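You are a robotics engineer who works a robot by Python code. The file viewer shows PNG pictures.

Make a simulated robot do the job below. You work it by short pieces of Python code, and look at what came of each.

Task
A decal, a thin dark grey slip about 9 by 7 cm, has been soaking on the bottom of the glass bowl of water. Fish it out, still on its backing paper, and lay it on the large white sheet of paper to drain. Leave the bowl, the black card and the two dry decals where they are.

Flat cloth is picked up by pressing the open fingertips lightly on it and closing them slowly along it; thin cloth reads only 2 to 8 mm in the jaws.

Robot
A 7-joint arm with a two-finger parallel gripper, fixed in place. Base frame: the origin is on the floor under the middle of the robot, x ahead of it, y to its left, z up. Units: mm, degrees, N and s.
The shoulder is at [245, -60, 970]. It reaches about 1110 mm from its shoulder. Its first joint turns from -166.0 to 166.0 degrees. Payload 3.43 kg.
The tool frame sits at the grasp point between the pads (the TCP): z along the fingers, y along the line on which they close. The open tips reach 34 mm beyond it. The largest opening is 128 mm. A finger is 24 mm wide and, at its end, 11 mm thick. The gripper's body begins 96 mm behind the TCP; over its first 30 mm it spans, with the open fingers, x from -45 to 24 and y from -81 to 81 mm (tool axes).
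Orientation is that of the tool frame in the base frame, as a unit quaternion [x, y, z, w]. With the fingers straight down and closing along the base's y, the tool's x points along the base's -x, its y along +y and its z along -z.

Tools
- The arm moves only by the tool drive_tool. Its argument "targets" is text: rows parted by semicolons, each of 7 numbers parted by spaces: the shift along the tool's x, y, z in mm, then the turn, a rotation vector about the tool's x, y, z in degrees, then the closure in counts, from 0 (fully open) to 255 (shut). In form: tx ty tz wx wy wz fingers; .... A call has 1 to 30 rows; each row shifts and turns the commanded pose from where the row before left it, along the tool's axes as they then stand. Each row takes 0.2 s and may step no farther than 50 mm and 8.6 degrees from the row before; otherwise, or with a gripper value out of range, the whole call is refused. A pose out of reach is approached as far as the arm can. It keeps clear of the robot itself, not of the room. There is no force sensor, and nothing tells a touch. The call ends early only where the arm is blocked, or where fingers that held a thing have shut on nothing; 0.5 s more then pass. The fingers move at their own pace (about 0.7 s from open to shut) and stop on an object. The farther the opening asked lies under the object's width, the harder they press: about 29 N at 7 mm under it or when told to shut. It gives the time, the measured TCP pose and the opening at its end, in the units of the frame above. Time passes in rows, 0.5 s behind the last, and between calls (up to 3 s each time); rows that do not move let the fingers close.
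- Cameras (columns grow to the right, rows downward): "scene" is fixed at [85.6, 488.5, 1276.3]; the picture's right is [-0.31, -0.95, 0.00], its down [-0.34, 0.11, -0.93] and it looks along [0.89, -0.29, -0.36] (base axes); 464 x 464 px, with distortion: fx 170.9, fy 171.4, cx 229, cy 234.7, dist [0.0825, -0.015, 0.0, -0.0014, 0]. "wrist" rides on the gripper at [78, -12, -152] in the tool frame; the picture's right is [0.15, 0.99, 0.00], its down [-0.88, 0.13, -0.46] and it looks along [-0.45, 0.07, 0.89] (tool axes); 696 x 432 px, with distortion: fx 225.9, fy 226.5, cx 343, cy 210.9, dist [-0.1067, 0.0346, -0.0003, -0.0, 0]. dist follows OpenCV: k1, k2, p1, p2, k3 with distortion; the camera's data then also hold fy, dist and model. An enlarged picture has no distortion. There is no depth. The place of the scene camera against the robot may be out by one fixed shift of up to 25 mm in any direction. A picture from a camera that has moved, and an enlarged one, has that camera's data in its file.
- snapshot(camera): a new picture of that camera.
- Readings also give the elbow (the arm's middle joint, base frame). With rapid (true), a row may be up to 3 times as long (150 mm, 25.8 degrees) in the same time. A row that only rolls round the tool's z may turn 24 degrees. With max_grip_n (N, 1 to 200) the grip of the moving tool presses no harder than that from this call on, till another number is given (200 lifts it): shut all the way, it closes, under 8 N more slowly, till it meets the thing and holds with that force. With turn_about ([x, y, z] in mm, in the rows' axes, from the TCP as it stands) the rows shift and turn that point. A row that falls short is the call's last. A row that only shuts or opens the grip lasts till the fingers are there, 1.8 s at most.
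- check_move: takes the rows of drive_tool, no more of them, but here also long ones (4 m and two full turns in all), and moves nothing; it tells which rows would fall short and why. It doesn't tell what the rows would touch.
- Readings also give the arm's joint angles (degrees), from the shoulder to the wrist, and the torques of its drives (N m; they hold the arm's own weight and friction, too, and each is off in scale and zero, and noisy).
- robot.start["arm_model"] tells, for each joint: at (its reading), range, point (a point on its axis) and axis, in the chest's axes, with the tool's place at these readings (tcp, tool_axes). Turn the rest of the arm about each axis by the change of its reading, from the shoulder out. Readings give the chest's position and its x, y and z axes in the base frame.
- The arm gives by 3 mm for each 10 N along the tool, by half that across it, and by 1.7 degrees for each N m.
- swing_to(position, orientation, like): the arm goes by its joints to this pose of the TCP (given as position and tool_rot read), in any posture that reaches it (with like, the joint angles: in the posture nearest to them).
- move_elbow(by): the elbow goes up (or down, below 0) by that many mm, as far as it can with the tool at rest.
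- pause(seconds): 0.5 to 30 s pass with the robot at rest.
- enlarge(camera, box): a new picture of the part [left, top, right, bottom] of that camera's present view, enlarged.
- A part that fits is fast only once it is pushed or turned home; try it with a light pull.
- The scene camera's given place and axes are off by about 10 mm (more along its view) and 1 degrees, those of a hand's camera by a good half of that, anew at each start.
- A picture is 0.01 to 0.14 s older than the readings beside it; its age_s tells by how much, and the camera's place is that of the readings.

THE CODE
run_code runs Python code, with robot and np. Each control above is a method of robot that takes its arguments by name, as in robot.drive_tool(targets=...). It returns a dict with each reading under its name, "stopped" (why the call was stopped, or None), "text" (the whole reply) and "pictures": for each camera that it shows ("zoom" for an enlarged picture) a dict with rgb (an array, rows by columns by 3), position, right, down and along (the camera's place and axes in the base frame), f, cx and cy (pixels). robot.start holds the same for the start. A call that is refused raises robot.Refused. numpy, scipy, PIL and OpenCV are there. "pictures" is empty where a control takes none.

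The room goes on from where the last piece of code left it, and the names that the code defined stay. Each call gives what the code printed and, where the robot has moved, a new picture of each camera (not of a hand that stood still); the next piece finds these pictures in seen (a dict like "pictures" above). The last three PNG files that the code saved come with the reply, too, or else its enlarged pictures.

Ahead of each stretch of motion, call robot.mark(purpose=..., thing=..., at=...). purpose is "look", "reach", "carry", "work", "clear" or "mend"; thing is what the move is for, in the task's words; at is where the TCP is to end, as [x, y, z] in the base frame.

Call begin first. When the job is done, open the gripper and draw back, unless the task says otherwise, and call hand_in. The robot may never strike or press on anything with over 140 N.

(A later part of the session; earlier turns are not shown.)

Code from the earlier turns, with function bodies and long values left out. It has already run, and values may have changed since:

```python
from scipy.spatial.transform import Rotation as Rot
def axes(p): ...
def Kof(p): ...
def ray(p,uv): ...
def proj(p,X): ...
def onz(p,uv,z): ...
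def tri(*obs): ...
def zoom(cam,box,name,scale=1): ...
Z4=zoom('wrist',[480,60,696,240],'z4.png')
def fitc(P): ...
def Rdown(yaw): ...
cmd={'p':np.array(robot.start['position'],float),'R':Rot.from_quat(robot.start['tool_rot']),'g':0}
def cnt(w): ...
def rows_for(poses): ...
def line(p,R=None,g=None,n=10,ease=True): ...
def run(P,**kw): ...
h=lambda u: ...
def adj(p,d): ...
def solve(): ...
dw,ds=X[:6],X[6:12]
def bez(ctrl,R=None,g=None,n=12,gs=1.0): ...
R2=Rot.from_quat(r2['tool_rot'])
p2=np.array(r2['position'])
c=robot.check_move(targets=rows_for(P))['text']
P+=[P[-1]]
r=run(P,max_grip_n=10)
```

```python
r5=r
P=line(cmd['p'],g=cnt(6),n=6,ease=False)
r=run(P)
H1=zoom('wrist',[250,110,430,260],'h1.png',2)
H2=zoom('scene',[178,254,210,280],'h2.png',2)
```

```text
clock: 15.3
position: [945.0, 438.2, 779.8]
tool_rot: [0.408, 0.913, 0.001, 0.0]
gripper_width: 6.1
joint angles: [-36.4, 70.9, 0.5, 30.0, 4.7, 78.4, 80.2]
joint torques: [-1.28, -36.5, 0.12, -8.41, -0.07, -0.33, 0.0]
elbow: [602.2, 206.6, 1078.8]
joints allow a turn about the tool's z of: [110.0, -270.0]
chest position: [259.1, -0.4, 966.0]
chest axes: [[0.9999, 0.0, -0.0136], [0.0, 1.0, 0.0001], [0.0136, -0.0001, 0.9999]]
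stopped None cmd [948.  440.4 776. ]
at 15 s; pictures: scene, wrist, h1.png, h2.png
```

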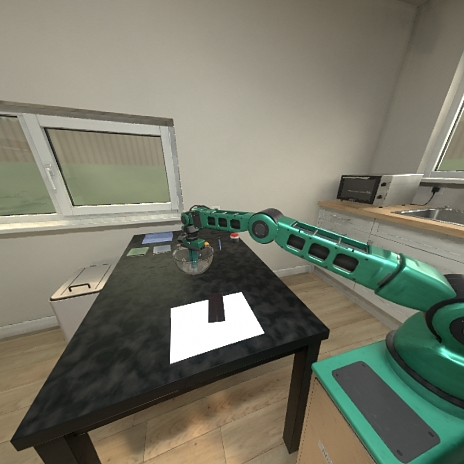

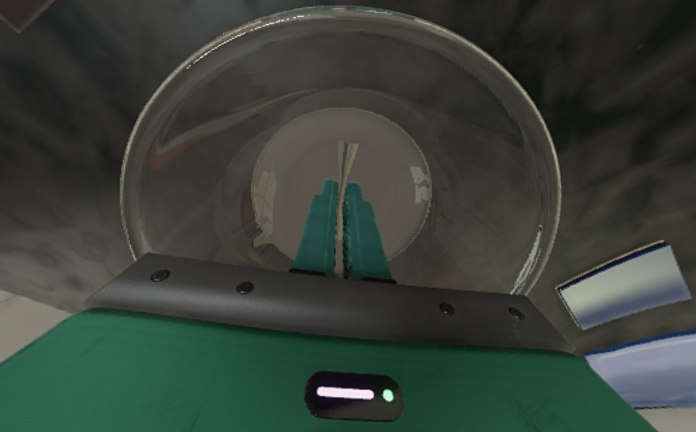

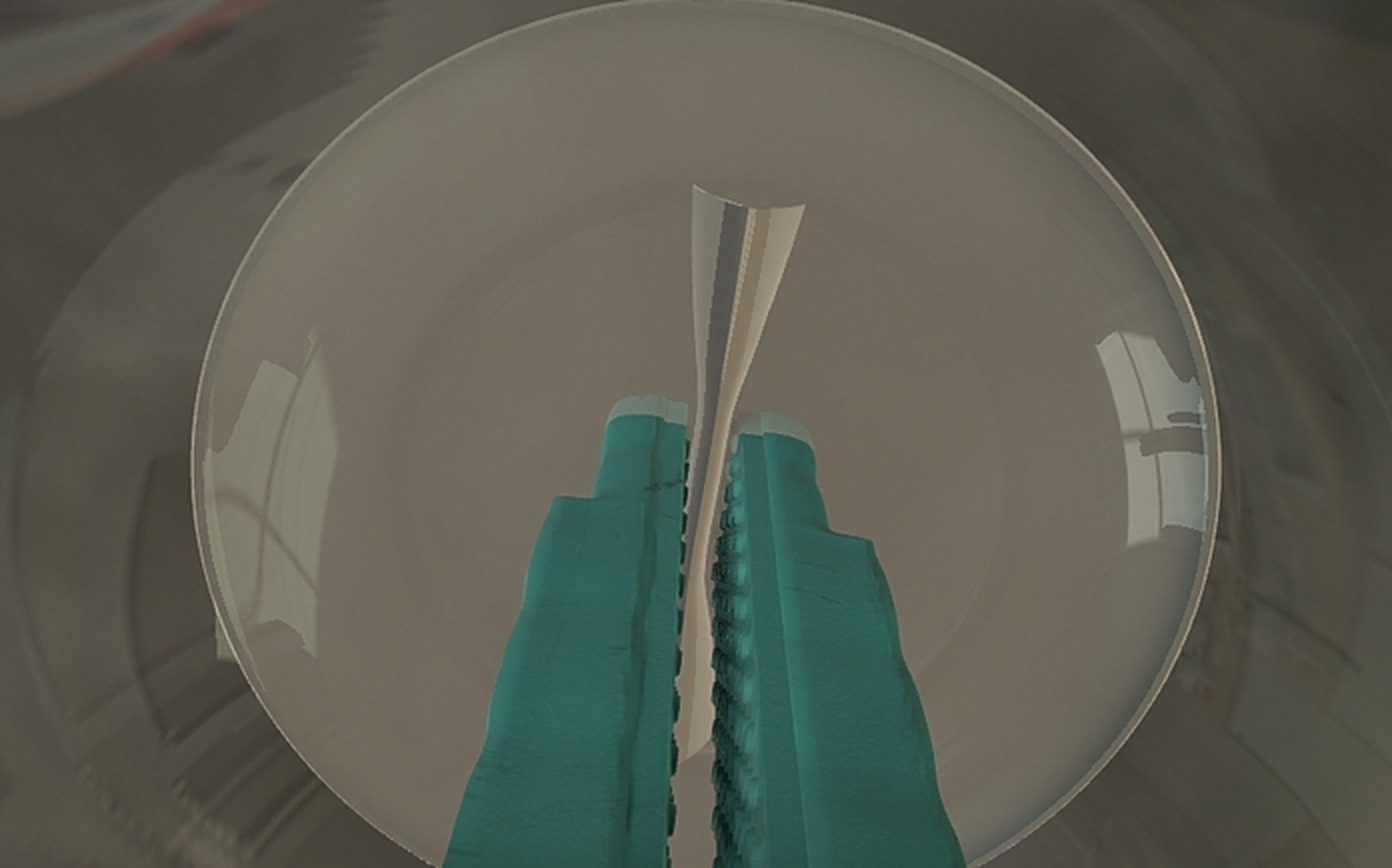

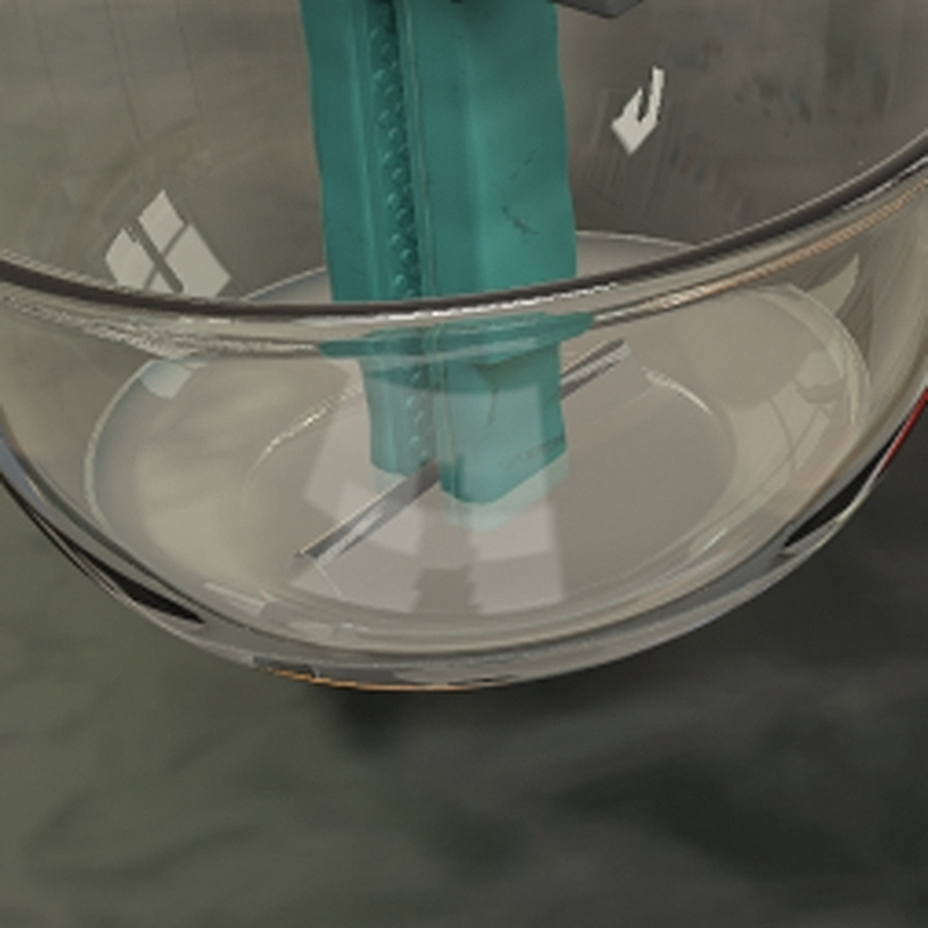

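```python
r6=r
P=bez([[948,440.4,805],[940,437,832]],n=8)
c=robot.check_move(targets=rows_for(P))['text'];print(c)
if c.startswith('every row'):
    robot.mark(purpose='carry',thing='decal to the large white sheet of paper',at=[600,492,773])
    r=run(P)
    I1=zoom('wrist',[250,110,430,260],'i1.png',2)
    I2=zoom('scene',[172,240,216,284],'i2.png',2)
```

```text
every row is in reach
clock: 17.4
position: [938.0, 435.5, 832.9]
tool_rot: [0.408, 0.913, 0.002, 0.0]
gripper_width: 6.1
joint angles: [-36.7, 66.0, 0.5, 32.8, 5.5, 80.4, 79.6]
joint torques: [-0.51, -40.42, -0.06, -10.74, 0.15, 0.05, -0.02]
elbow: [593.1, 201.5, 1119.2]
joints allow a turn about the tool's z of: [110.0, -280.0]
chest position: [259.2, -0.3, 966.0]
chest axes: [[0.9999, 0.0, -0.0138], [0.0, 1.0, 0.0], [0.0138, 0.0, 0.9999]]
stopped None cmd [940. 437. 832.]
at 17 s; pictures: scene, wrist, i1.png, i2.png
```

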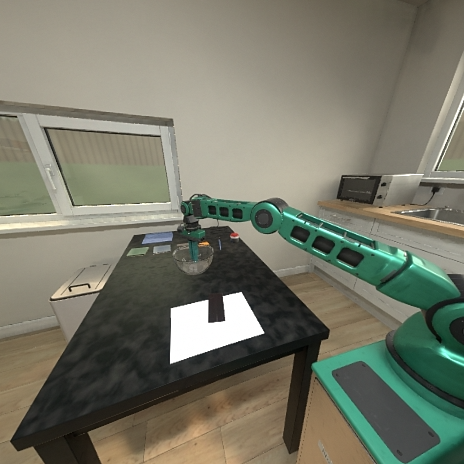

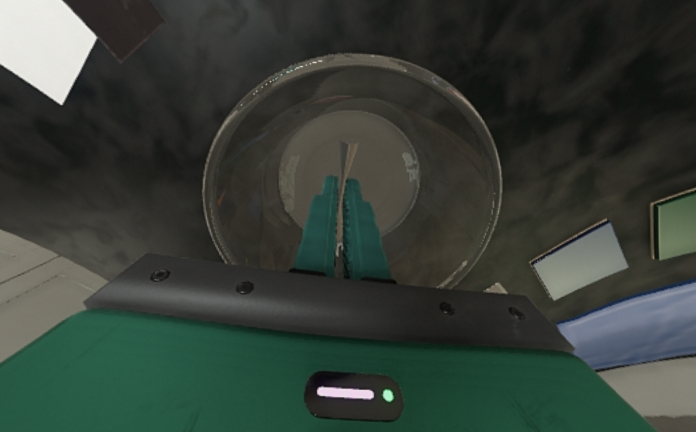

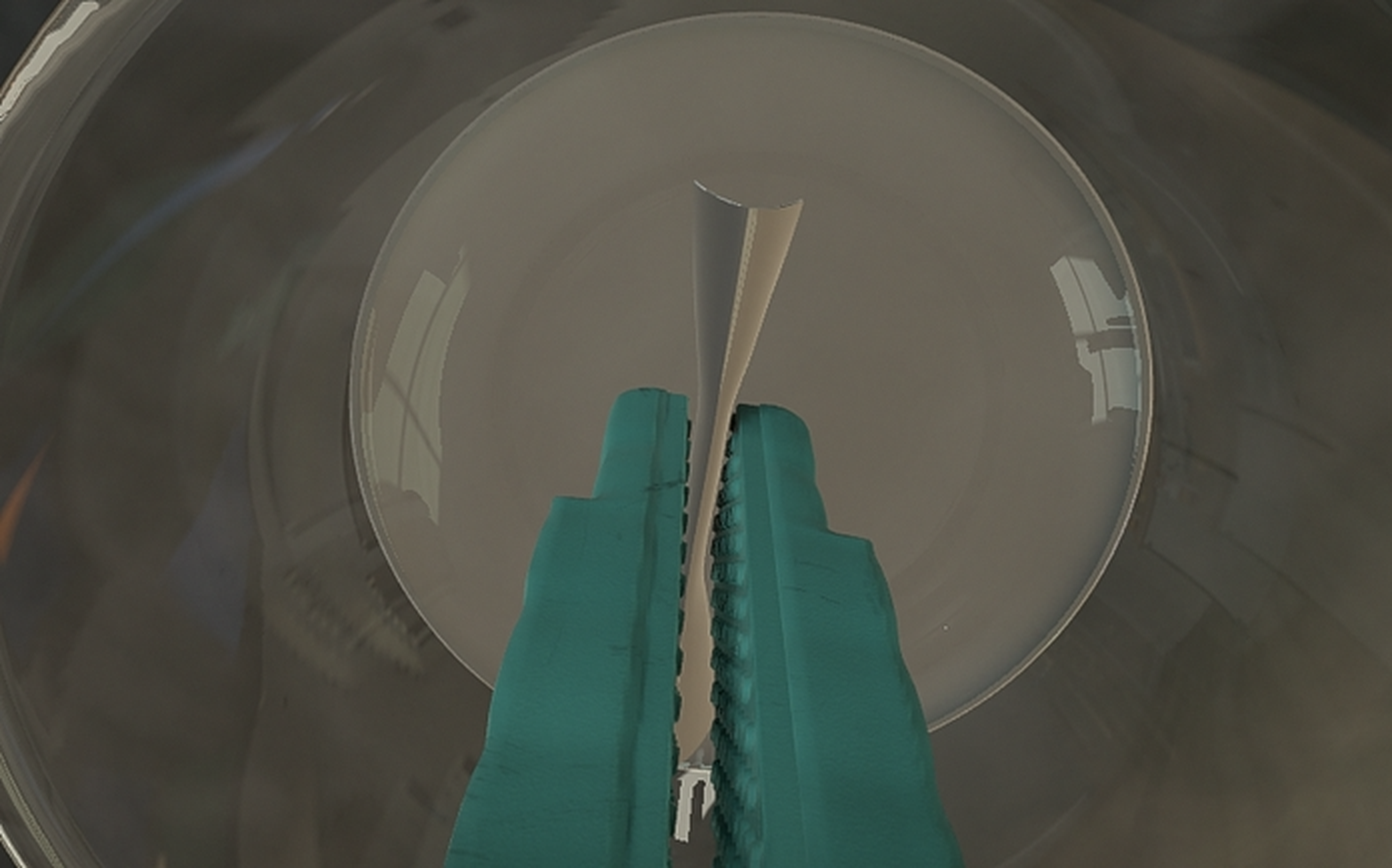

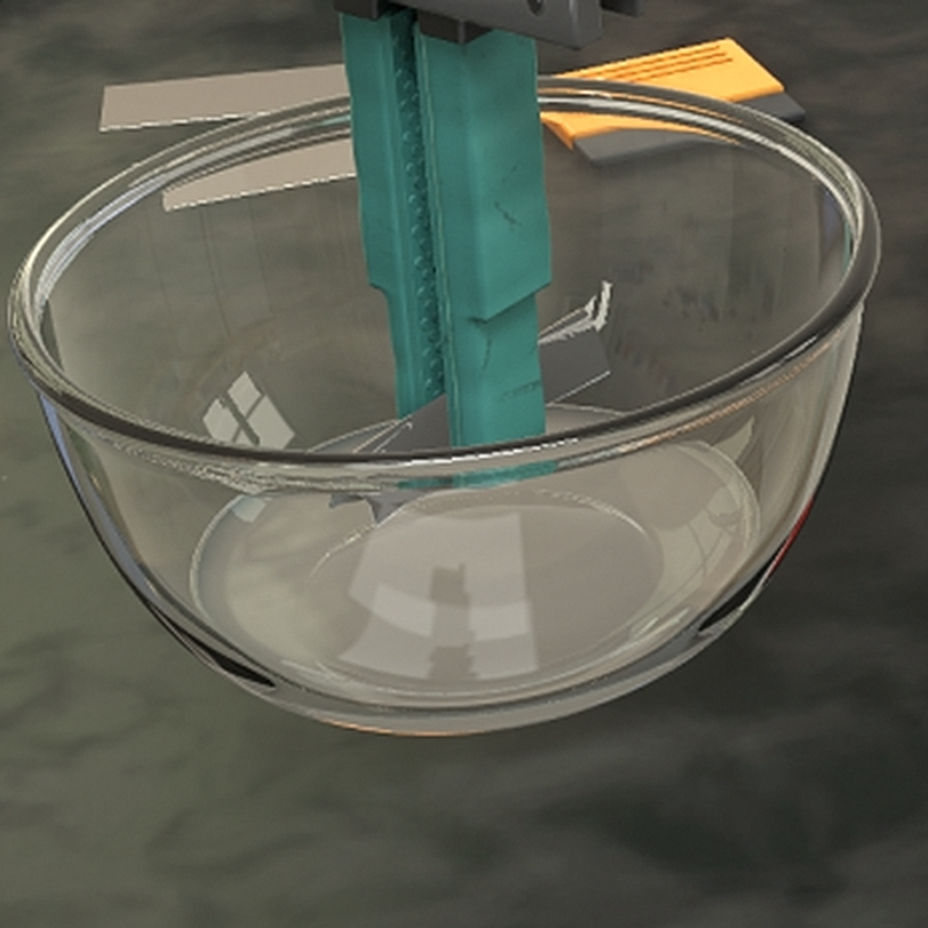

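```python
r7=r
P=bez([[922,428,905],[895,430,975],[680,485,930],[601,493,880],[601,493,786]],Rdown(-5),n=20)
def clearance(P):
    th=np.linspace(0,2*np.pi,180);rimP=np.c_[953+106*np.cos(th),435+106*np.sin(th),np.full(180,842)]
    out=[]
    for q,Q,g in P:
        pts_=q+Q.apply([[x,0,36] for x in (-46,-23,0,23,46)])
        out.append(round(float(np.linalg.norm(pts_[:,None]-rimP[None],axis=2).min())))
    return out
cl=clearance(P);print(cl)
print([q[0].round().tolist() for q in P])
c=robot.check_move(targets=rows_for(P))['text'];print(c)
if c.startswith('every row') and min(cl)>28:
    robot.mark(purpose='carry',thing='decal to the large white sheet of paper',at=[600,492,773])
    r=run(P)
    J1=zoom('wrist',[250,110,430,260],'j1.png',2)
    J2=zoom('scene',[160,280,240,370],'j2.png',2)
    J3=zoom('wrist',[60,0,600,330],'j3.png',2)
```

```text
[65, 60, 51, 41, 32, 27, 36, 45, 50, 54, 78, 109, 140, 166, 186, 201, 212, 219, 223, 225]
[[939.0, 437.0, 835.0], [937.0, 436.0, 842.0], [934.0, 435.0, 854.0], [928.0, 434.0, 869.0], [918.0, 434.0, 885.0], [903.0, 435.0, 900.0], [882.0, 438.0, 914.0], [853.0, 444.0, 923.0], [818.0, 451.0, 927.0], [778.0, 459.0, 925.0], [738.0, 467.0, 917.0], [699.0, 475.0, 904.0], [666.0, 482.0, 888.0], [640.0, 487.0, 869.0], [621.0, 490.0, 850.0], [610.0, 492.0, 830.0], [604.0, 493.0, 813.0], [602.0, 493.0, 799.0], [601.0, 493.0, 789.0], [601.0, 493.0, 786.0]]
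every row is in reach
at 17 s; pictures: scene, wrist
```

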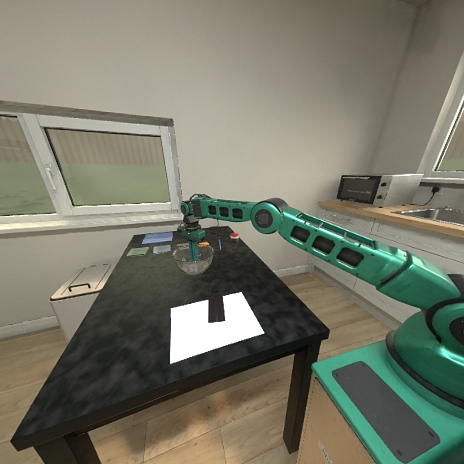

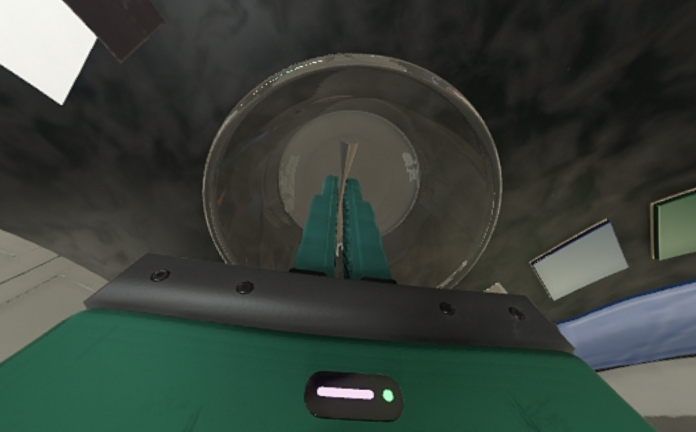

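```python
P=bez([[922,427,912],[897,428,988],[680,485,930],[601,493,880],[601,493,786]],Rdown(-5),n=20)
cl=clearance(P);print(cl)
c=robot.check_move(targets=rows_for(P))['text'];print(c)
if c.startswith('every row') and min(cl)>28:
    robot.mark(purpose='carry',thing='decal to the large white sheet of paper',at=[600,492,773])
    r=run(P)
    J1=zoom('wrist',[250,110,430,260],'j1.png',2)
    J2=zoom('scene',[160,280,240,370],'j2.png',2)
    J3=zoom('wrist',[60,0,600,330],'j3.png',2)
```

```text
[65, 59, 50, 41, 33, 33, 43, 52, 56, 59, 80, 110, 140, 166, 186, 201, 212, 219, 223, 225]
every row is in reach
clock: 21.8
position: [598.2, 490.6, 784.5]
tool_rot: [0.045, 0.999, 0.003, 0.001]
gripper_width: 5.5
joint angles: [-60.8, 40.0, -4.1, 93.6, -2.9, 45.7, 64.9]
joint torques: [0.09, -31.85, -0.86, -8.71, 0.02, 0.07, -0.04]
elbow: [404.2, 221.5, 1292.6]
joints allow a turn about the tool's z of: [140.0, -270.0]
chest position: [259.2, -0.3, 966.0]
chest axes: [[0.9999, 0.0, -0.0137], [0.0, 1.0, 0.0], [0.0137, 0.0, 0.9999]]
stopped None cmd [601. 493. 786.]
at 22 s; pictures: scene, wrist, j1.png, j2.png, j3.png
```

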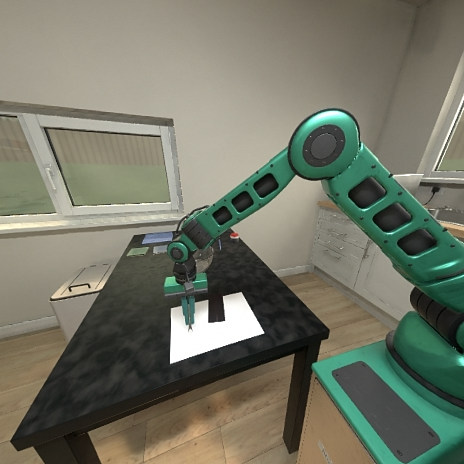

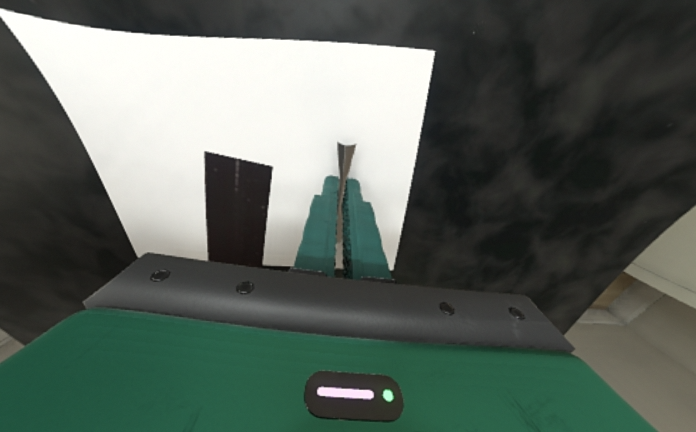

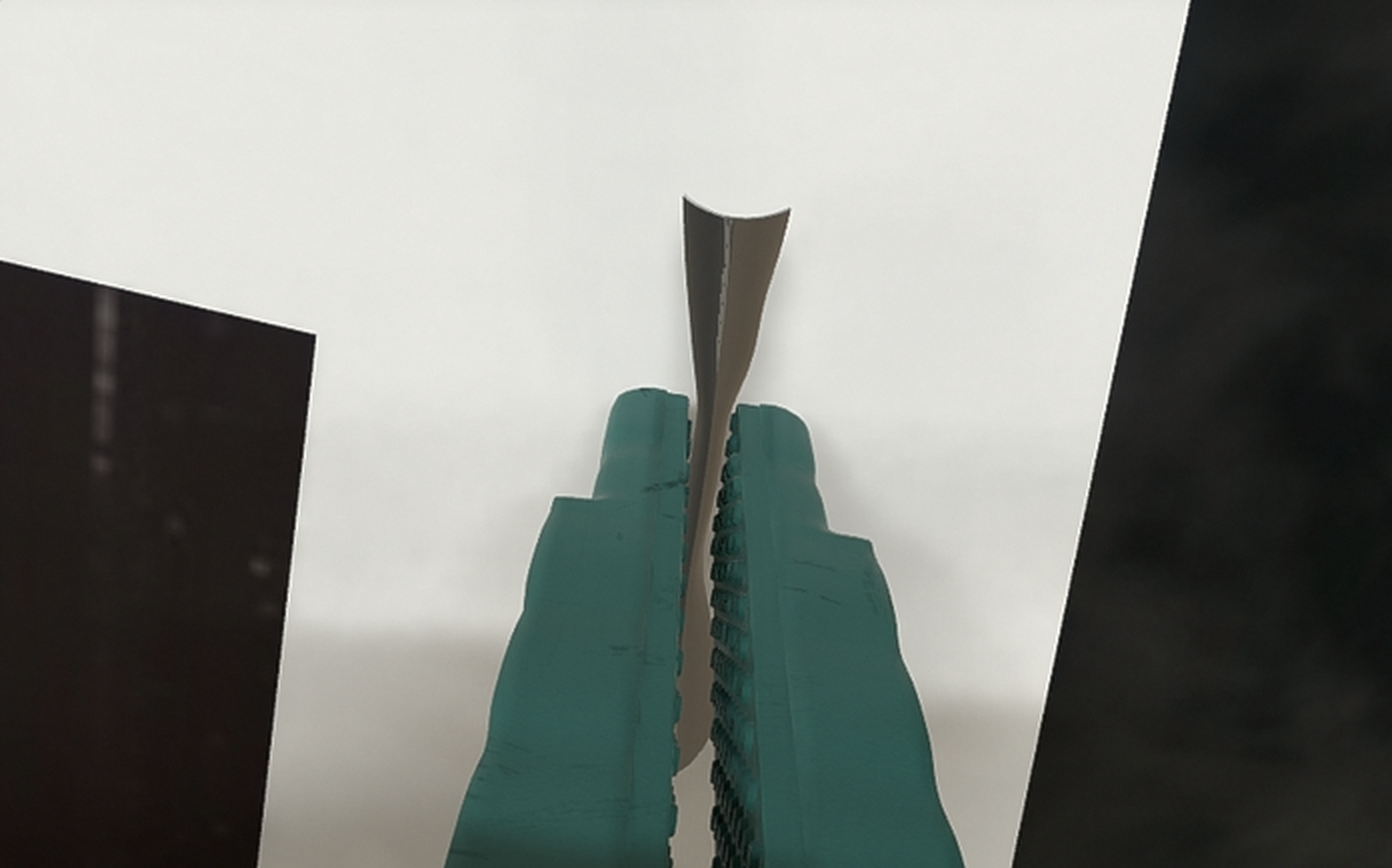

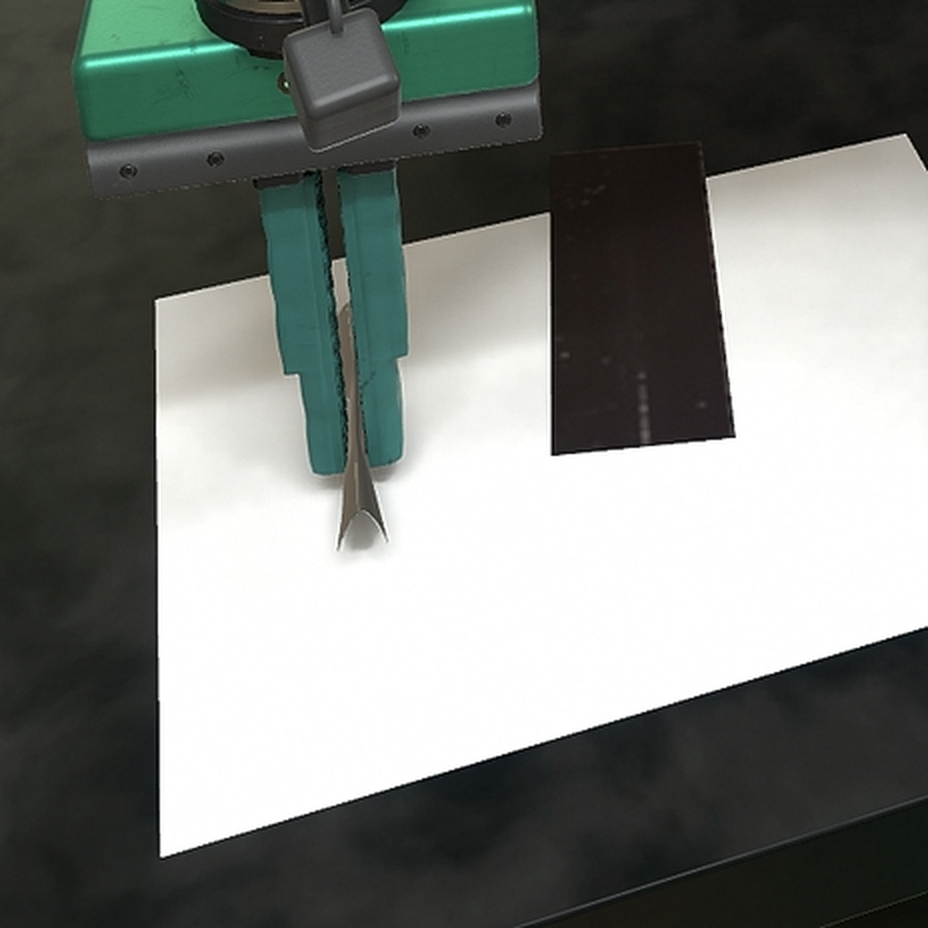

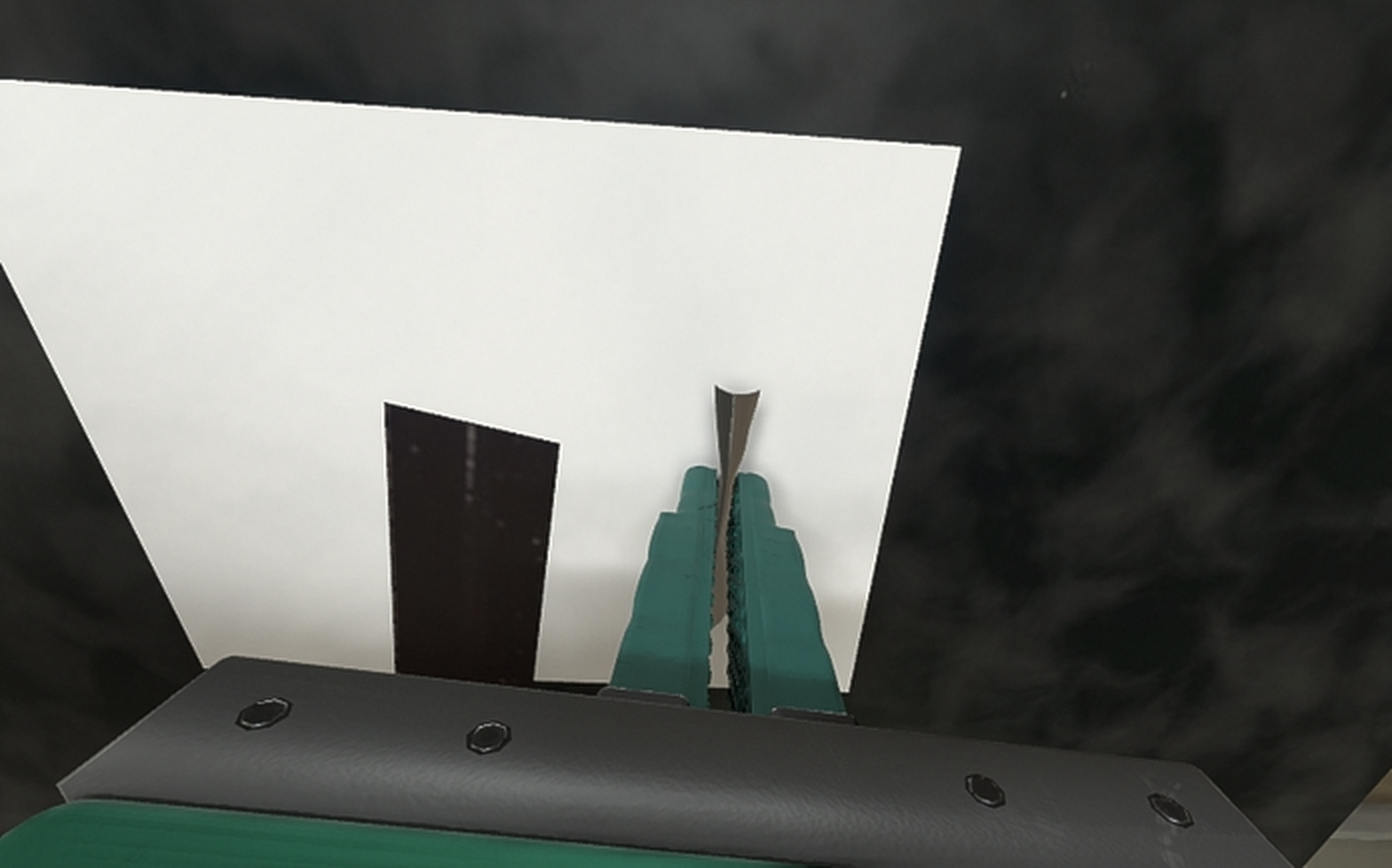

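```python
r8=r
print('card4',tri((adj(J1,dw),h((316,335))),(adj(J2,ds),h((552,456)))),tri((adj(J1,dw),h((316,335))),(adj(Z4,dw),(495,224))))
print('card3',tri((adj(J3,dw),h((384,402))),(adj(J2,ds),h((735,437)))))
print('sheetC',tri((adj(J3,dw),h((961,147))),(adj(J2,ds),h((161,857)))))
print('sheetB',tri((adj(J3,dw),h((849,692))),(adj(J2,ds),h((155,299)))))
print('decal corners',tri((adj(J1,dw),h((683,195))),(adj(J2,ds),h((388,543)))),tri((adj(J1,dw),h((791,208))),(adj(J2,ds),h((337,551)))))
print('tip',tri((adj(J1,dw),h((738,404))),(adj(J2,ds),h((345,473)))))
```

```text
card4 (array([582.8, 430.2, 741.3]), [0.6484499940474342, 0.6484499940474487]) (array([584.5, 428.9, 738.6]), [0.561271083609438, 0.5612710836096295])
card3 (array([571.8, 369.8, 741.2]), [0.2451687597703947, 0.2451687597703514])
sheetC (array([487.1, 555.1, 737.4]), [1.9132614291196823, 1.9132614291199097])
sheetB (array([703.7, 559. , 732.5]), [1.7628843451651621, 1.7628843451650145])
decal corners (array([557. , 485.9, 750.7]), [1.342664418134364, 1.3426644181346472]) (array([557.7, 501.1, 751.7]), [1.592768621545242, 1.592768621545035])
tip (array([586.7, 496.1, 751.5]), [1.7473706237692894, 1.7473706237693727])
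at 22 s; pictures: none, as the robot has not moved
```

```python
robot.mark(purpose='carry',thing='decal to the large white sheet of paper',at=[598,491,774])
r=run(line(cmd['p']+[0,0,-10.3],n=3))
robot.mark(purpose='clear',thing='decal on the large white sheet of paper',at=[598,491,774])
r=run(line(cmd['p'],g=cnt(54),n=8,ease=False))
K1=zoom('wrist',[250,110,430,260],'k1.png',2)
K2=zoom('scene',[160,280,240,370],'k2.png',2)
```

```text
clock: 22.6
position: [599.1, 492.9, 775.6]
tool_rot: [0.044, 0.999, 0.003, 0.001]
gripper_width: 5.5
joint angles: [-60.8, 40.9, -4.0, 93.6, -2.8, 44.8, 64.9]
joint torques: [-0.12, -31.24, -0.46, -8.76, 0.1, 0.05, 0.0]
elbow: [409.1, 226.8, 1286.7]
joints allow a turn about the tool's z of: [140.0, -270.0]
chest position: [259.2, -0.3, 966.0]
chest axes: [[0.9999, 0.0, -0.0137], [0.0, 1.0, 0.0], [0.0137, 0.0, 0.9999]]
stopped None cmd [601.  493.  775.7]
clock: 24.9
position: [599.3, 492.4, 775.6]
tool_rot: [0.045, 0.999, 0.002, 0.002]
gripper_width: 54.5
joint angles: [-60.7, 40.9, -3.9, 93.5, -2.8, 44.9, 64.9]
joint torques: [-0.28, -29.24, -0.25, -7.82, 0.29, 0.09, 0.04]
elbow: [411.1, 226.1, 1288.3]
joints allow a turn about the tool's z of: [140.0, -270.0]
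chest position: [259.1, -0.3, 966.0]
chest axes: [[0.9999, 0.0, -0.0137], [0.0, 1.0, 0.0], [0.0137, 0.0, 0.9999]]
stopped None cmd [601.  493.  775.7]
at 25 s; pictures: scene, wrist, k1.png, k2.png
```

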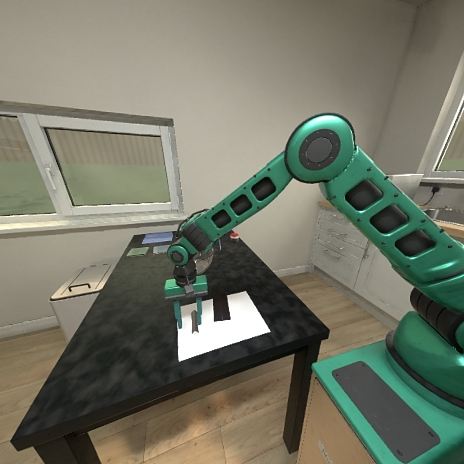

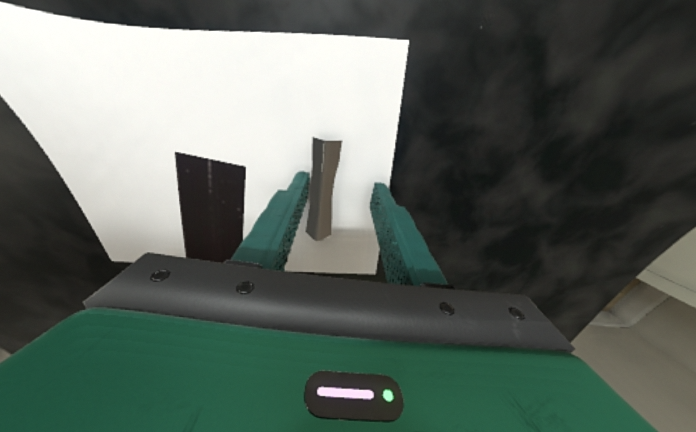

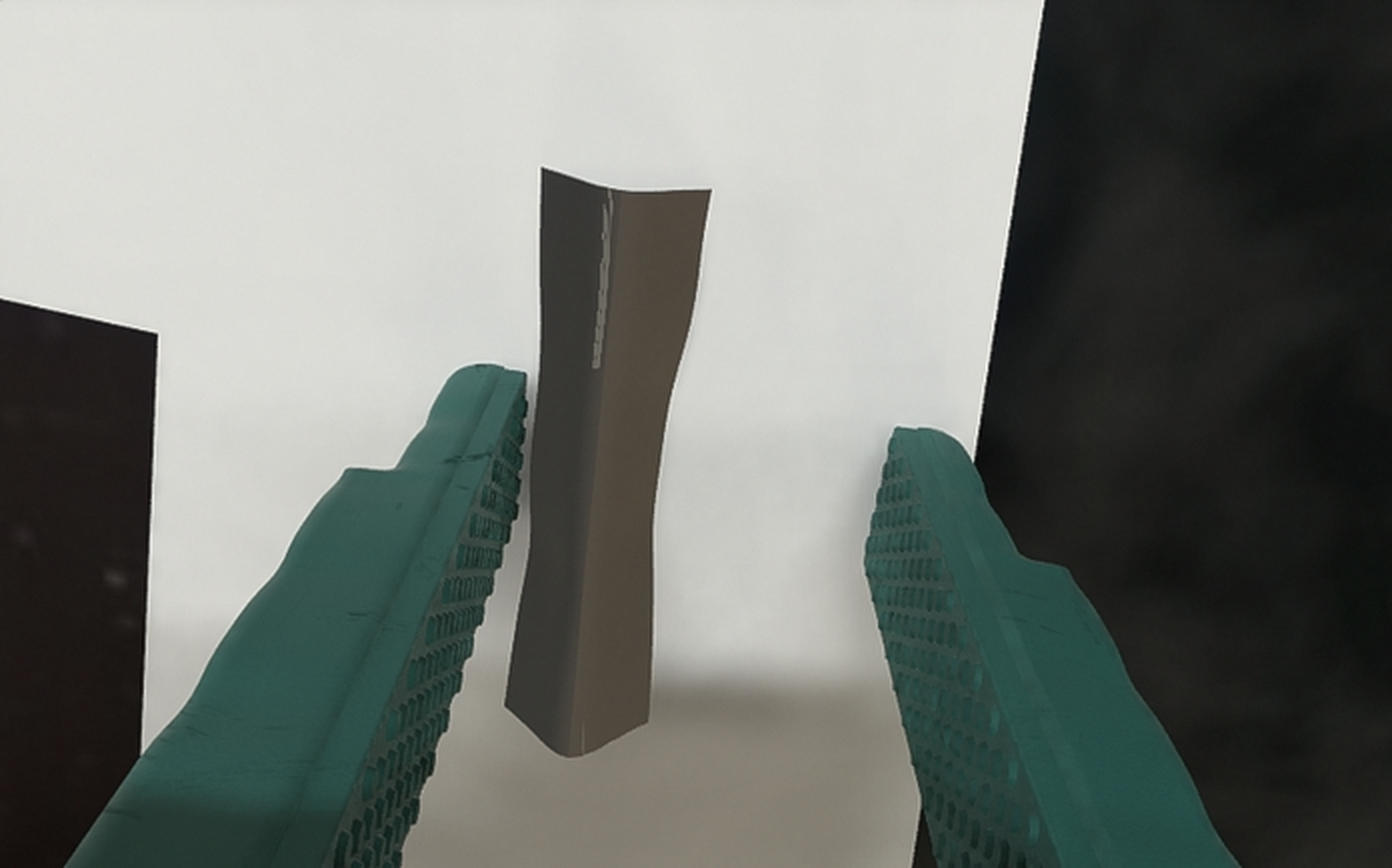

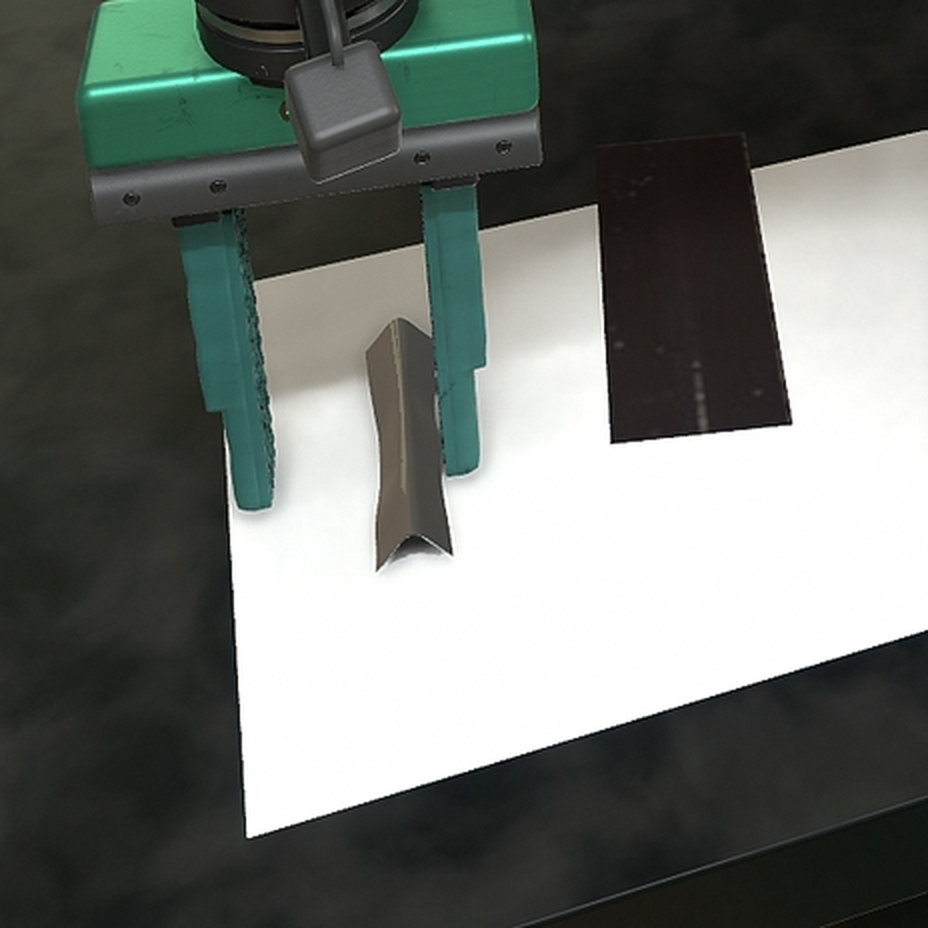

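```python
r9=r
for n,a,b in [('card4',(552,456),(611,444)),('card3',(735,437),(792,424)),('card1',(702,141),(745,132)),('sheetC',(161,857),(247,838))]:
    A=onz(adj(J2,ds),h(a),740.5);B=onz(adj(K2,ds),h(b),740.5);print(n,A,B,B-A)
for n,a,b in [('near -y',(541,167),(453,556)),('near +y',(712,189),(376,573)),('near ridge',(612,188),(414,534)),('far +y',(648,722),(366,352)),('far ridge',(574,757),(398,318))]:
    print(n,tri((adj(K1,dw),h(a)),(adj(K2,ds),h(b))))
print([onz(adj(K1,dw),h(u),742) for u in [(530,500),(655,510)]])
L1=zoom('scene',[178,305,212,340],'l1.png',2)
L2=zoom('wrist',[280,125,380,250],'l2.png',2)
```

```text
card4 [583.2 430.8 740.5] [582.  410.8 740.5] [ -1.2 -20.    0. ]
card3 [572.2 369.9 740.5] [571.6 349.8 740.5] [ -0.7 -20.1   0. ]
card1 [719.5 342.3 740.5] [719.5 323.7 740.5] [ -0.1 -18.5   0. ]
sheetC [485.7 556.5 740.5] [484.  534.  740.5] [ -1.8 -22.6   0. ]
near -y (array([557.2, 466.7, 738.1]), [1.0542413681177993, 1.0542413681177611])
near +y (array([559. , 490.8, 737. ]), [1.0756883794550456, 1.0756883794549839])
near ridge (array([557. , 477.7, 751.9]), [1.2925572955209852, 1.292557295521027])
far +y (array([646.7, 485.3, 741.4]), [0.9687594879879347, 0.9687594879879361])
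far ridge (array([644.3, 473.5, 755.9]), [0.4981264465060944, 0.49812644650610693])
[array([606.4, 464.5, 742. ]), array([606.9, 483.9, 742. ])]
at 25 s; pictures: l1.png, l2.png
```

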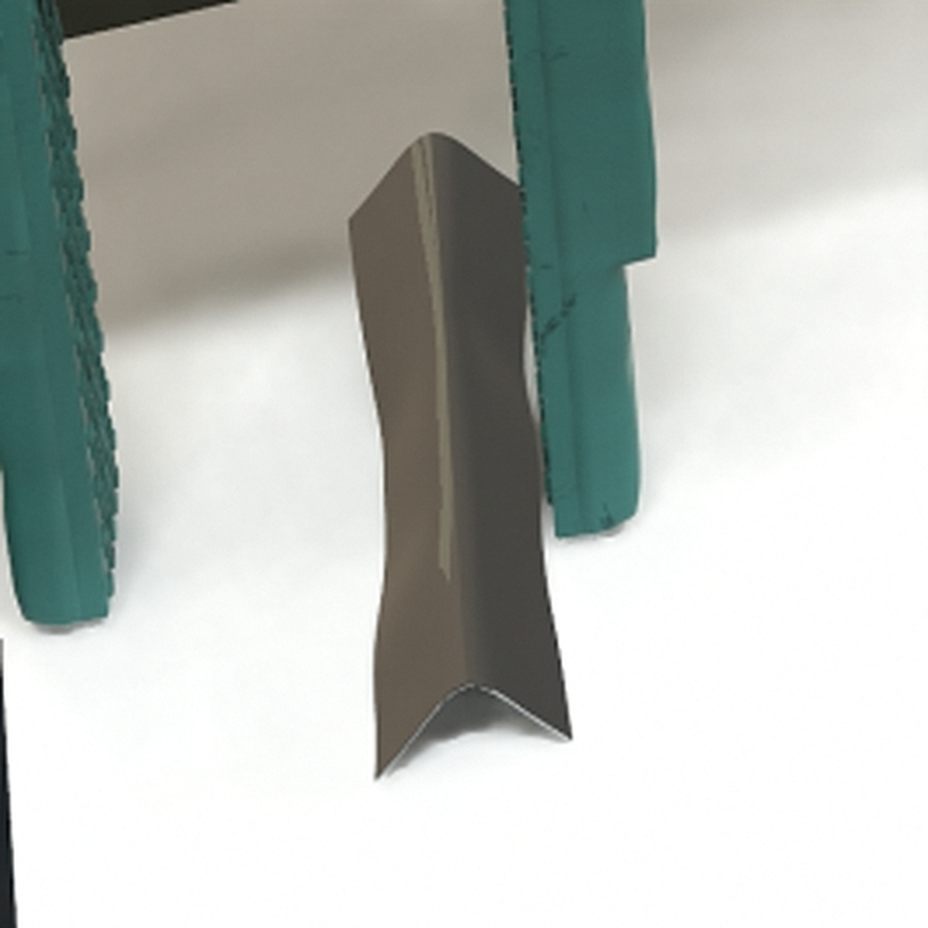

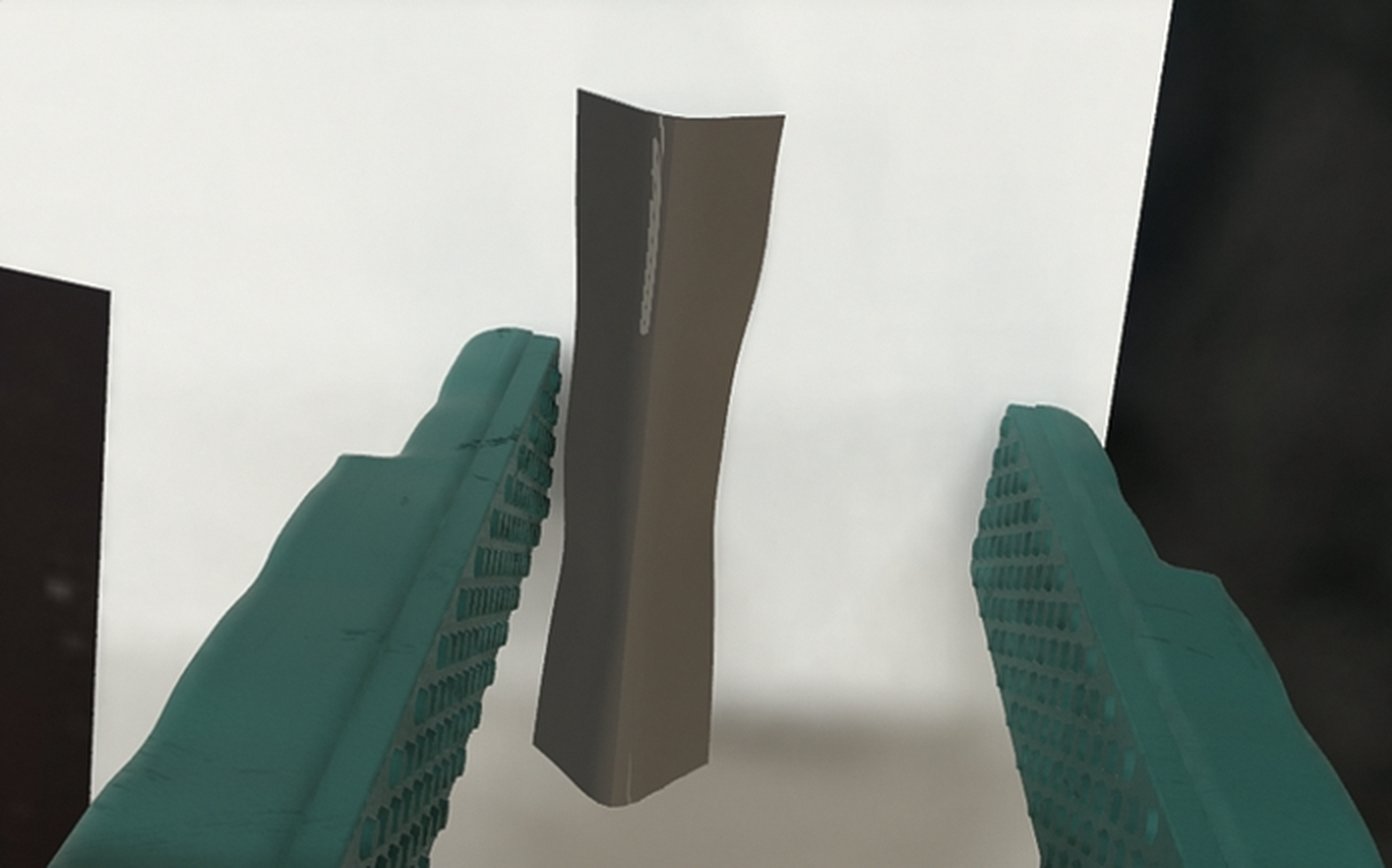

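```python
robot.mark(purpose='mend',thing='large white sheet with the black card, back to its place',at=[600,513,775])
P=bez([cmd['p']+[0,3,-1.2],cmd['p']+[1,20.5,-0.8]],n=6)
r=run(P)
M1_=zoom('wrist',[250,110,430,260],'m1.png',2)
M2_=zoom('scene',[160,280,240,370],'m2.png',2)
```

```text
clock: 26.7
position: [600.0, 513.3, 776.1]
tool_rot: [0.045, 0.999, 0.004, 0.004]
gripper_width: 53.7
joint angles: [-61.3, 42.5, -3.4, 90.3, -2.2, 46.2, 65.6]
joint torques: [0.39, -30.67, -0.76, -7.87, 0.08, -0.11, -0.02]
elbow: [410.3, 234.3, 1280.0]
joints allow a turn about the tool's z of: [150.0, -270.0]
chest position: [259.1, -0.3, 966.0]
chest axes: [[0.9999, 0.0, -0.0137], [0.0, 1.0, 0.0], [0.0137, 0.0, 0.9999]]
stopped None cmd [602.  513.5 774.9]
at 27 s; pictures: scene, wrist, m1.png, m2.png
```

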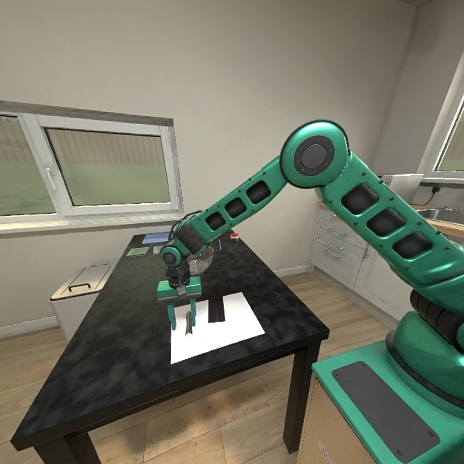

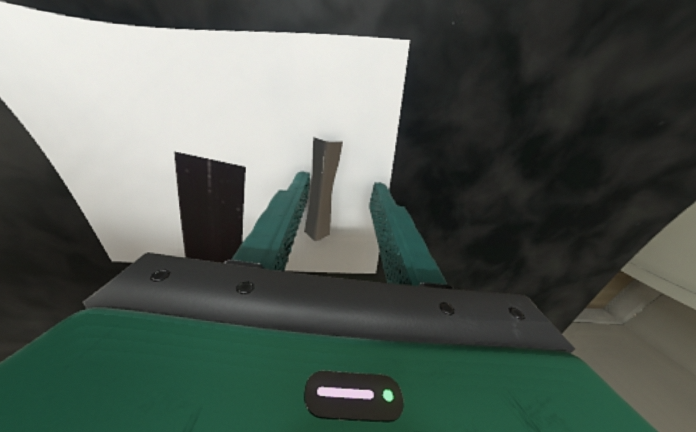

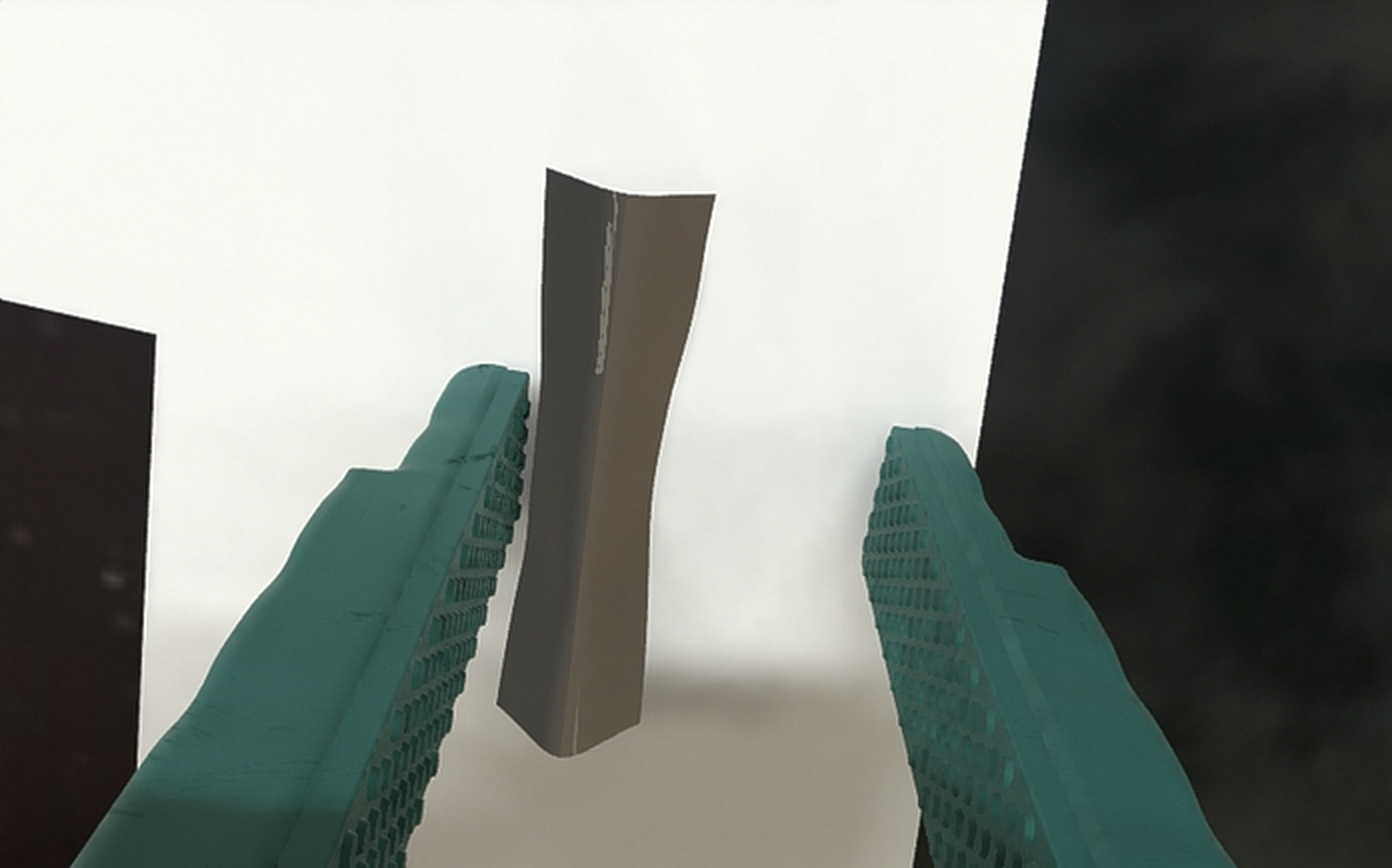

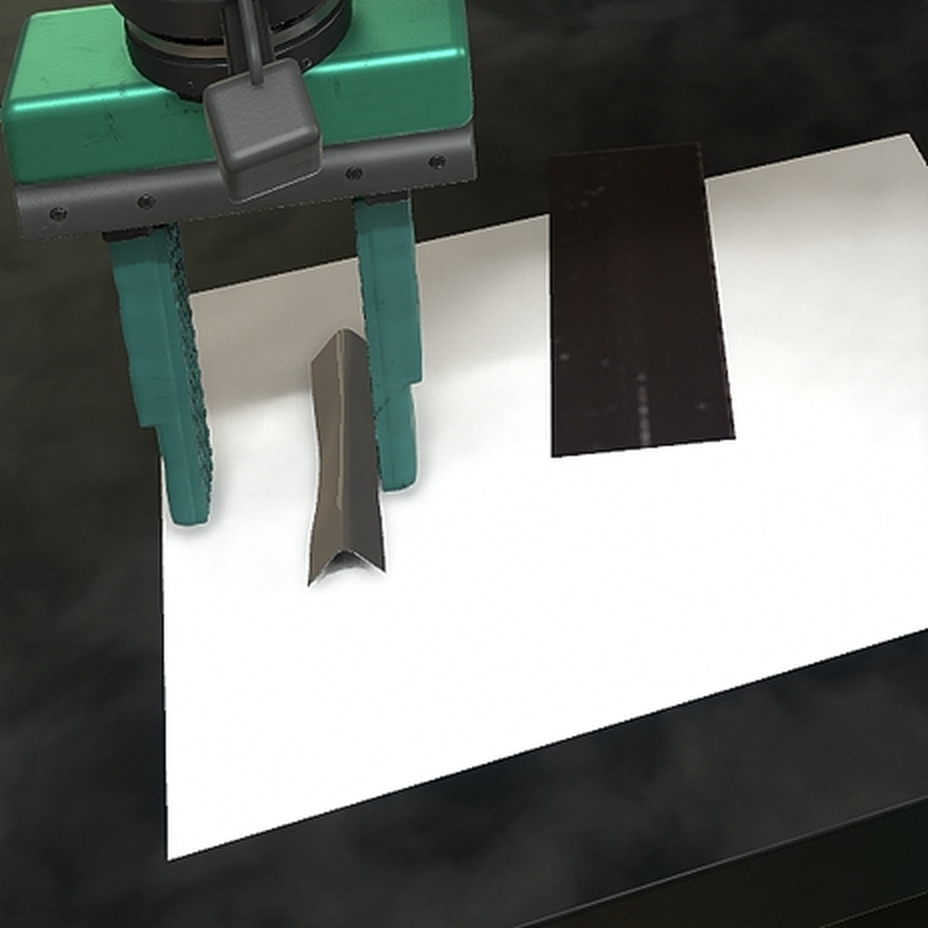

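```python
r10=r
a=tri((adj(M1_,dw),h((620,193))),(adj(M2_,ds),h((345,549))));b=tri((adj(M1_,dw),h((566,757))),(adj(M2_,ds),h((343,328))))
print(a,b)
aw=onz(adj(M1_,dw),h((620,193)),755);bw=onz(adj(M1_,dw),h((566,757)),755)
tipmid=(onz(adj(M1_,dw),h((529,373)),742)+onz(adj(M1_,dw),h((893,427)),742))/2
tiptrue=np.array(r['position'])+Rot.from_quat(r['tool_rot']).apply([12,0,34])
print(aw,bw,tipmid,tiptrue)
mid=(aw+bw)/2+(tiptrue-tipmid);yaw=np.degrees(np.arctan2(*(bw-aw)[[1,0]]));print(mid,yaw)
off=np.array([1.8,0.4,0])
start=cmd['p'].copy();R_s=cmd['R'];g_s=cmd['g']
goal=np.r_[mid[:2],0]+off
zs=[780,790,799,803,805,806,806,806,806,805,804,802,799,796,794]
fr=np.r_[0,0,np.cumsum([4,7,8.3,8.3,8.3,8.3,8.3,8.3,8.3,8.3,7,4,0])];fr/=fr[-1]
P=[]
for z,f in zip(zs,fr):
    q=start+(goal-start)*f;q[2]=z
    P.append((q,Rdown(-5+(yaw+90+5)*f),g_s+(cnt(38)-g_s)*min(1,f*2.5)))
c=robot.check_move(targets=rows_for(P))['text'];print(c)
if c.startswith('every row') and abs(yaw+6)<3:
    robot.mark(purpose='mend',thing='decal, to press its crease flat on the sheet',at=[float(mid[0]),float(mid[1]),777])
    r=run(P)
    N1=zoom('wrist',[250,110,430,260],'n1.png',2)
    N2=zoom('scene',[170,305,210,345],'n2.png',2)
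```

```text
(array([555.9, 499.4, 754.2]), [0.8613188709634015, 0.8613188709634251]) (array([639.7, 493.1, 761.2]), [0.07051006771021603, 0.07051006771035517])
[555.9 498.6 755. ] [644.2 492.5 755. ] [587.5 512.7 742. ] [588.3 514.6 742. ]
[600.9 497.5 755. ] -3.9318588915308044
every row is in reach
clock: 30.1
position: [599.3, 497.4, 792.5]
tool_rot: [-0.683, 0.73, 0.002, 0.006]
gripper_width: 38.0
joint angles: [-71.4, 41.8, -23.2, 92.1, -21.2, 45.3, -16.8]
joint torques: [0.16, -31.28, -3.24, -8.53, 0.19, 0.17, 0.04]
elbow: [363.8, 250.1, 1284.5]
joints allow a turn about the tool's z of: [240.0, -180.0]
chest position: [259.2, -0.3, 966.0]
chest axes: [[0.9999, 0.0, -0.0137], [0.0, 1.0, 0.0], [0.0137, 0.0, 0.9999]]
stopped None cmd [602.7 497.9 794. ]
at 30 s; pictures: scene, wrist, n1.png, n2.png
```

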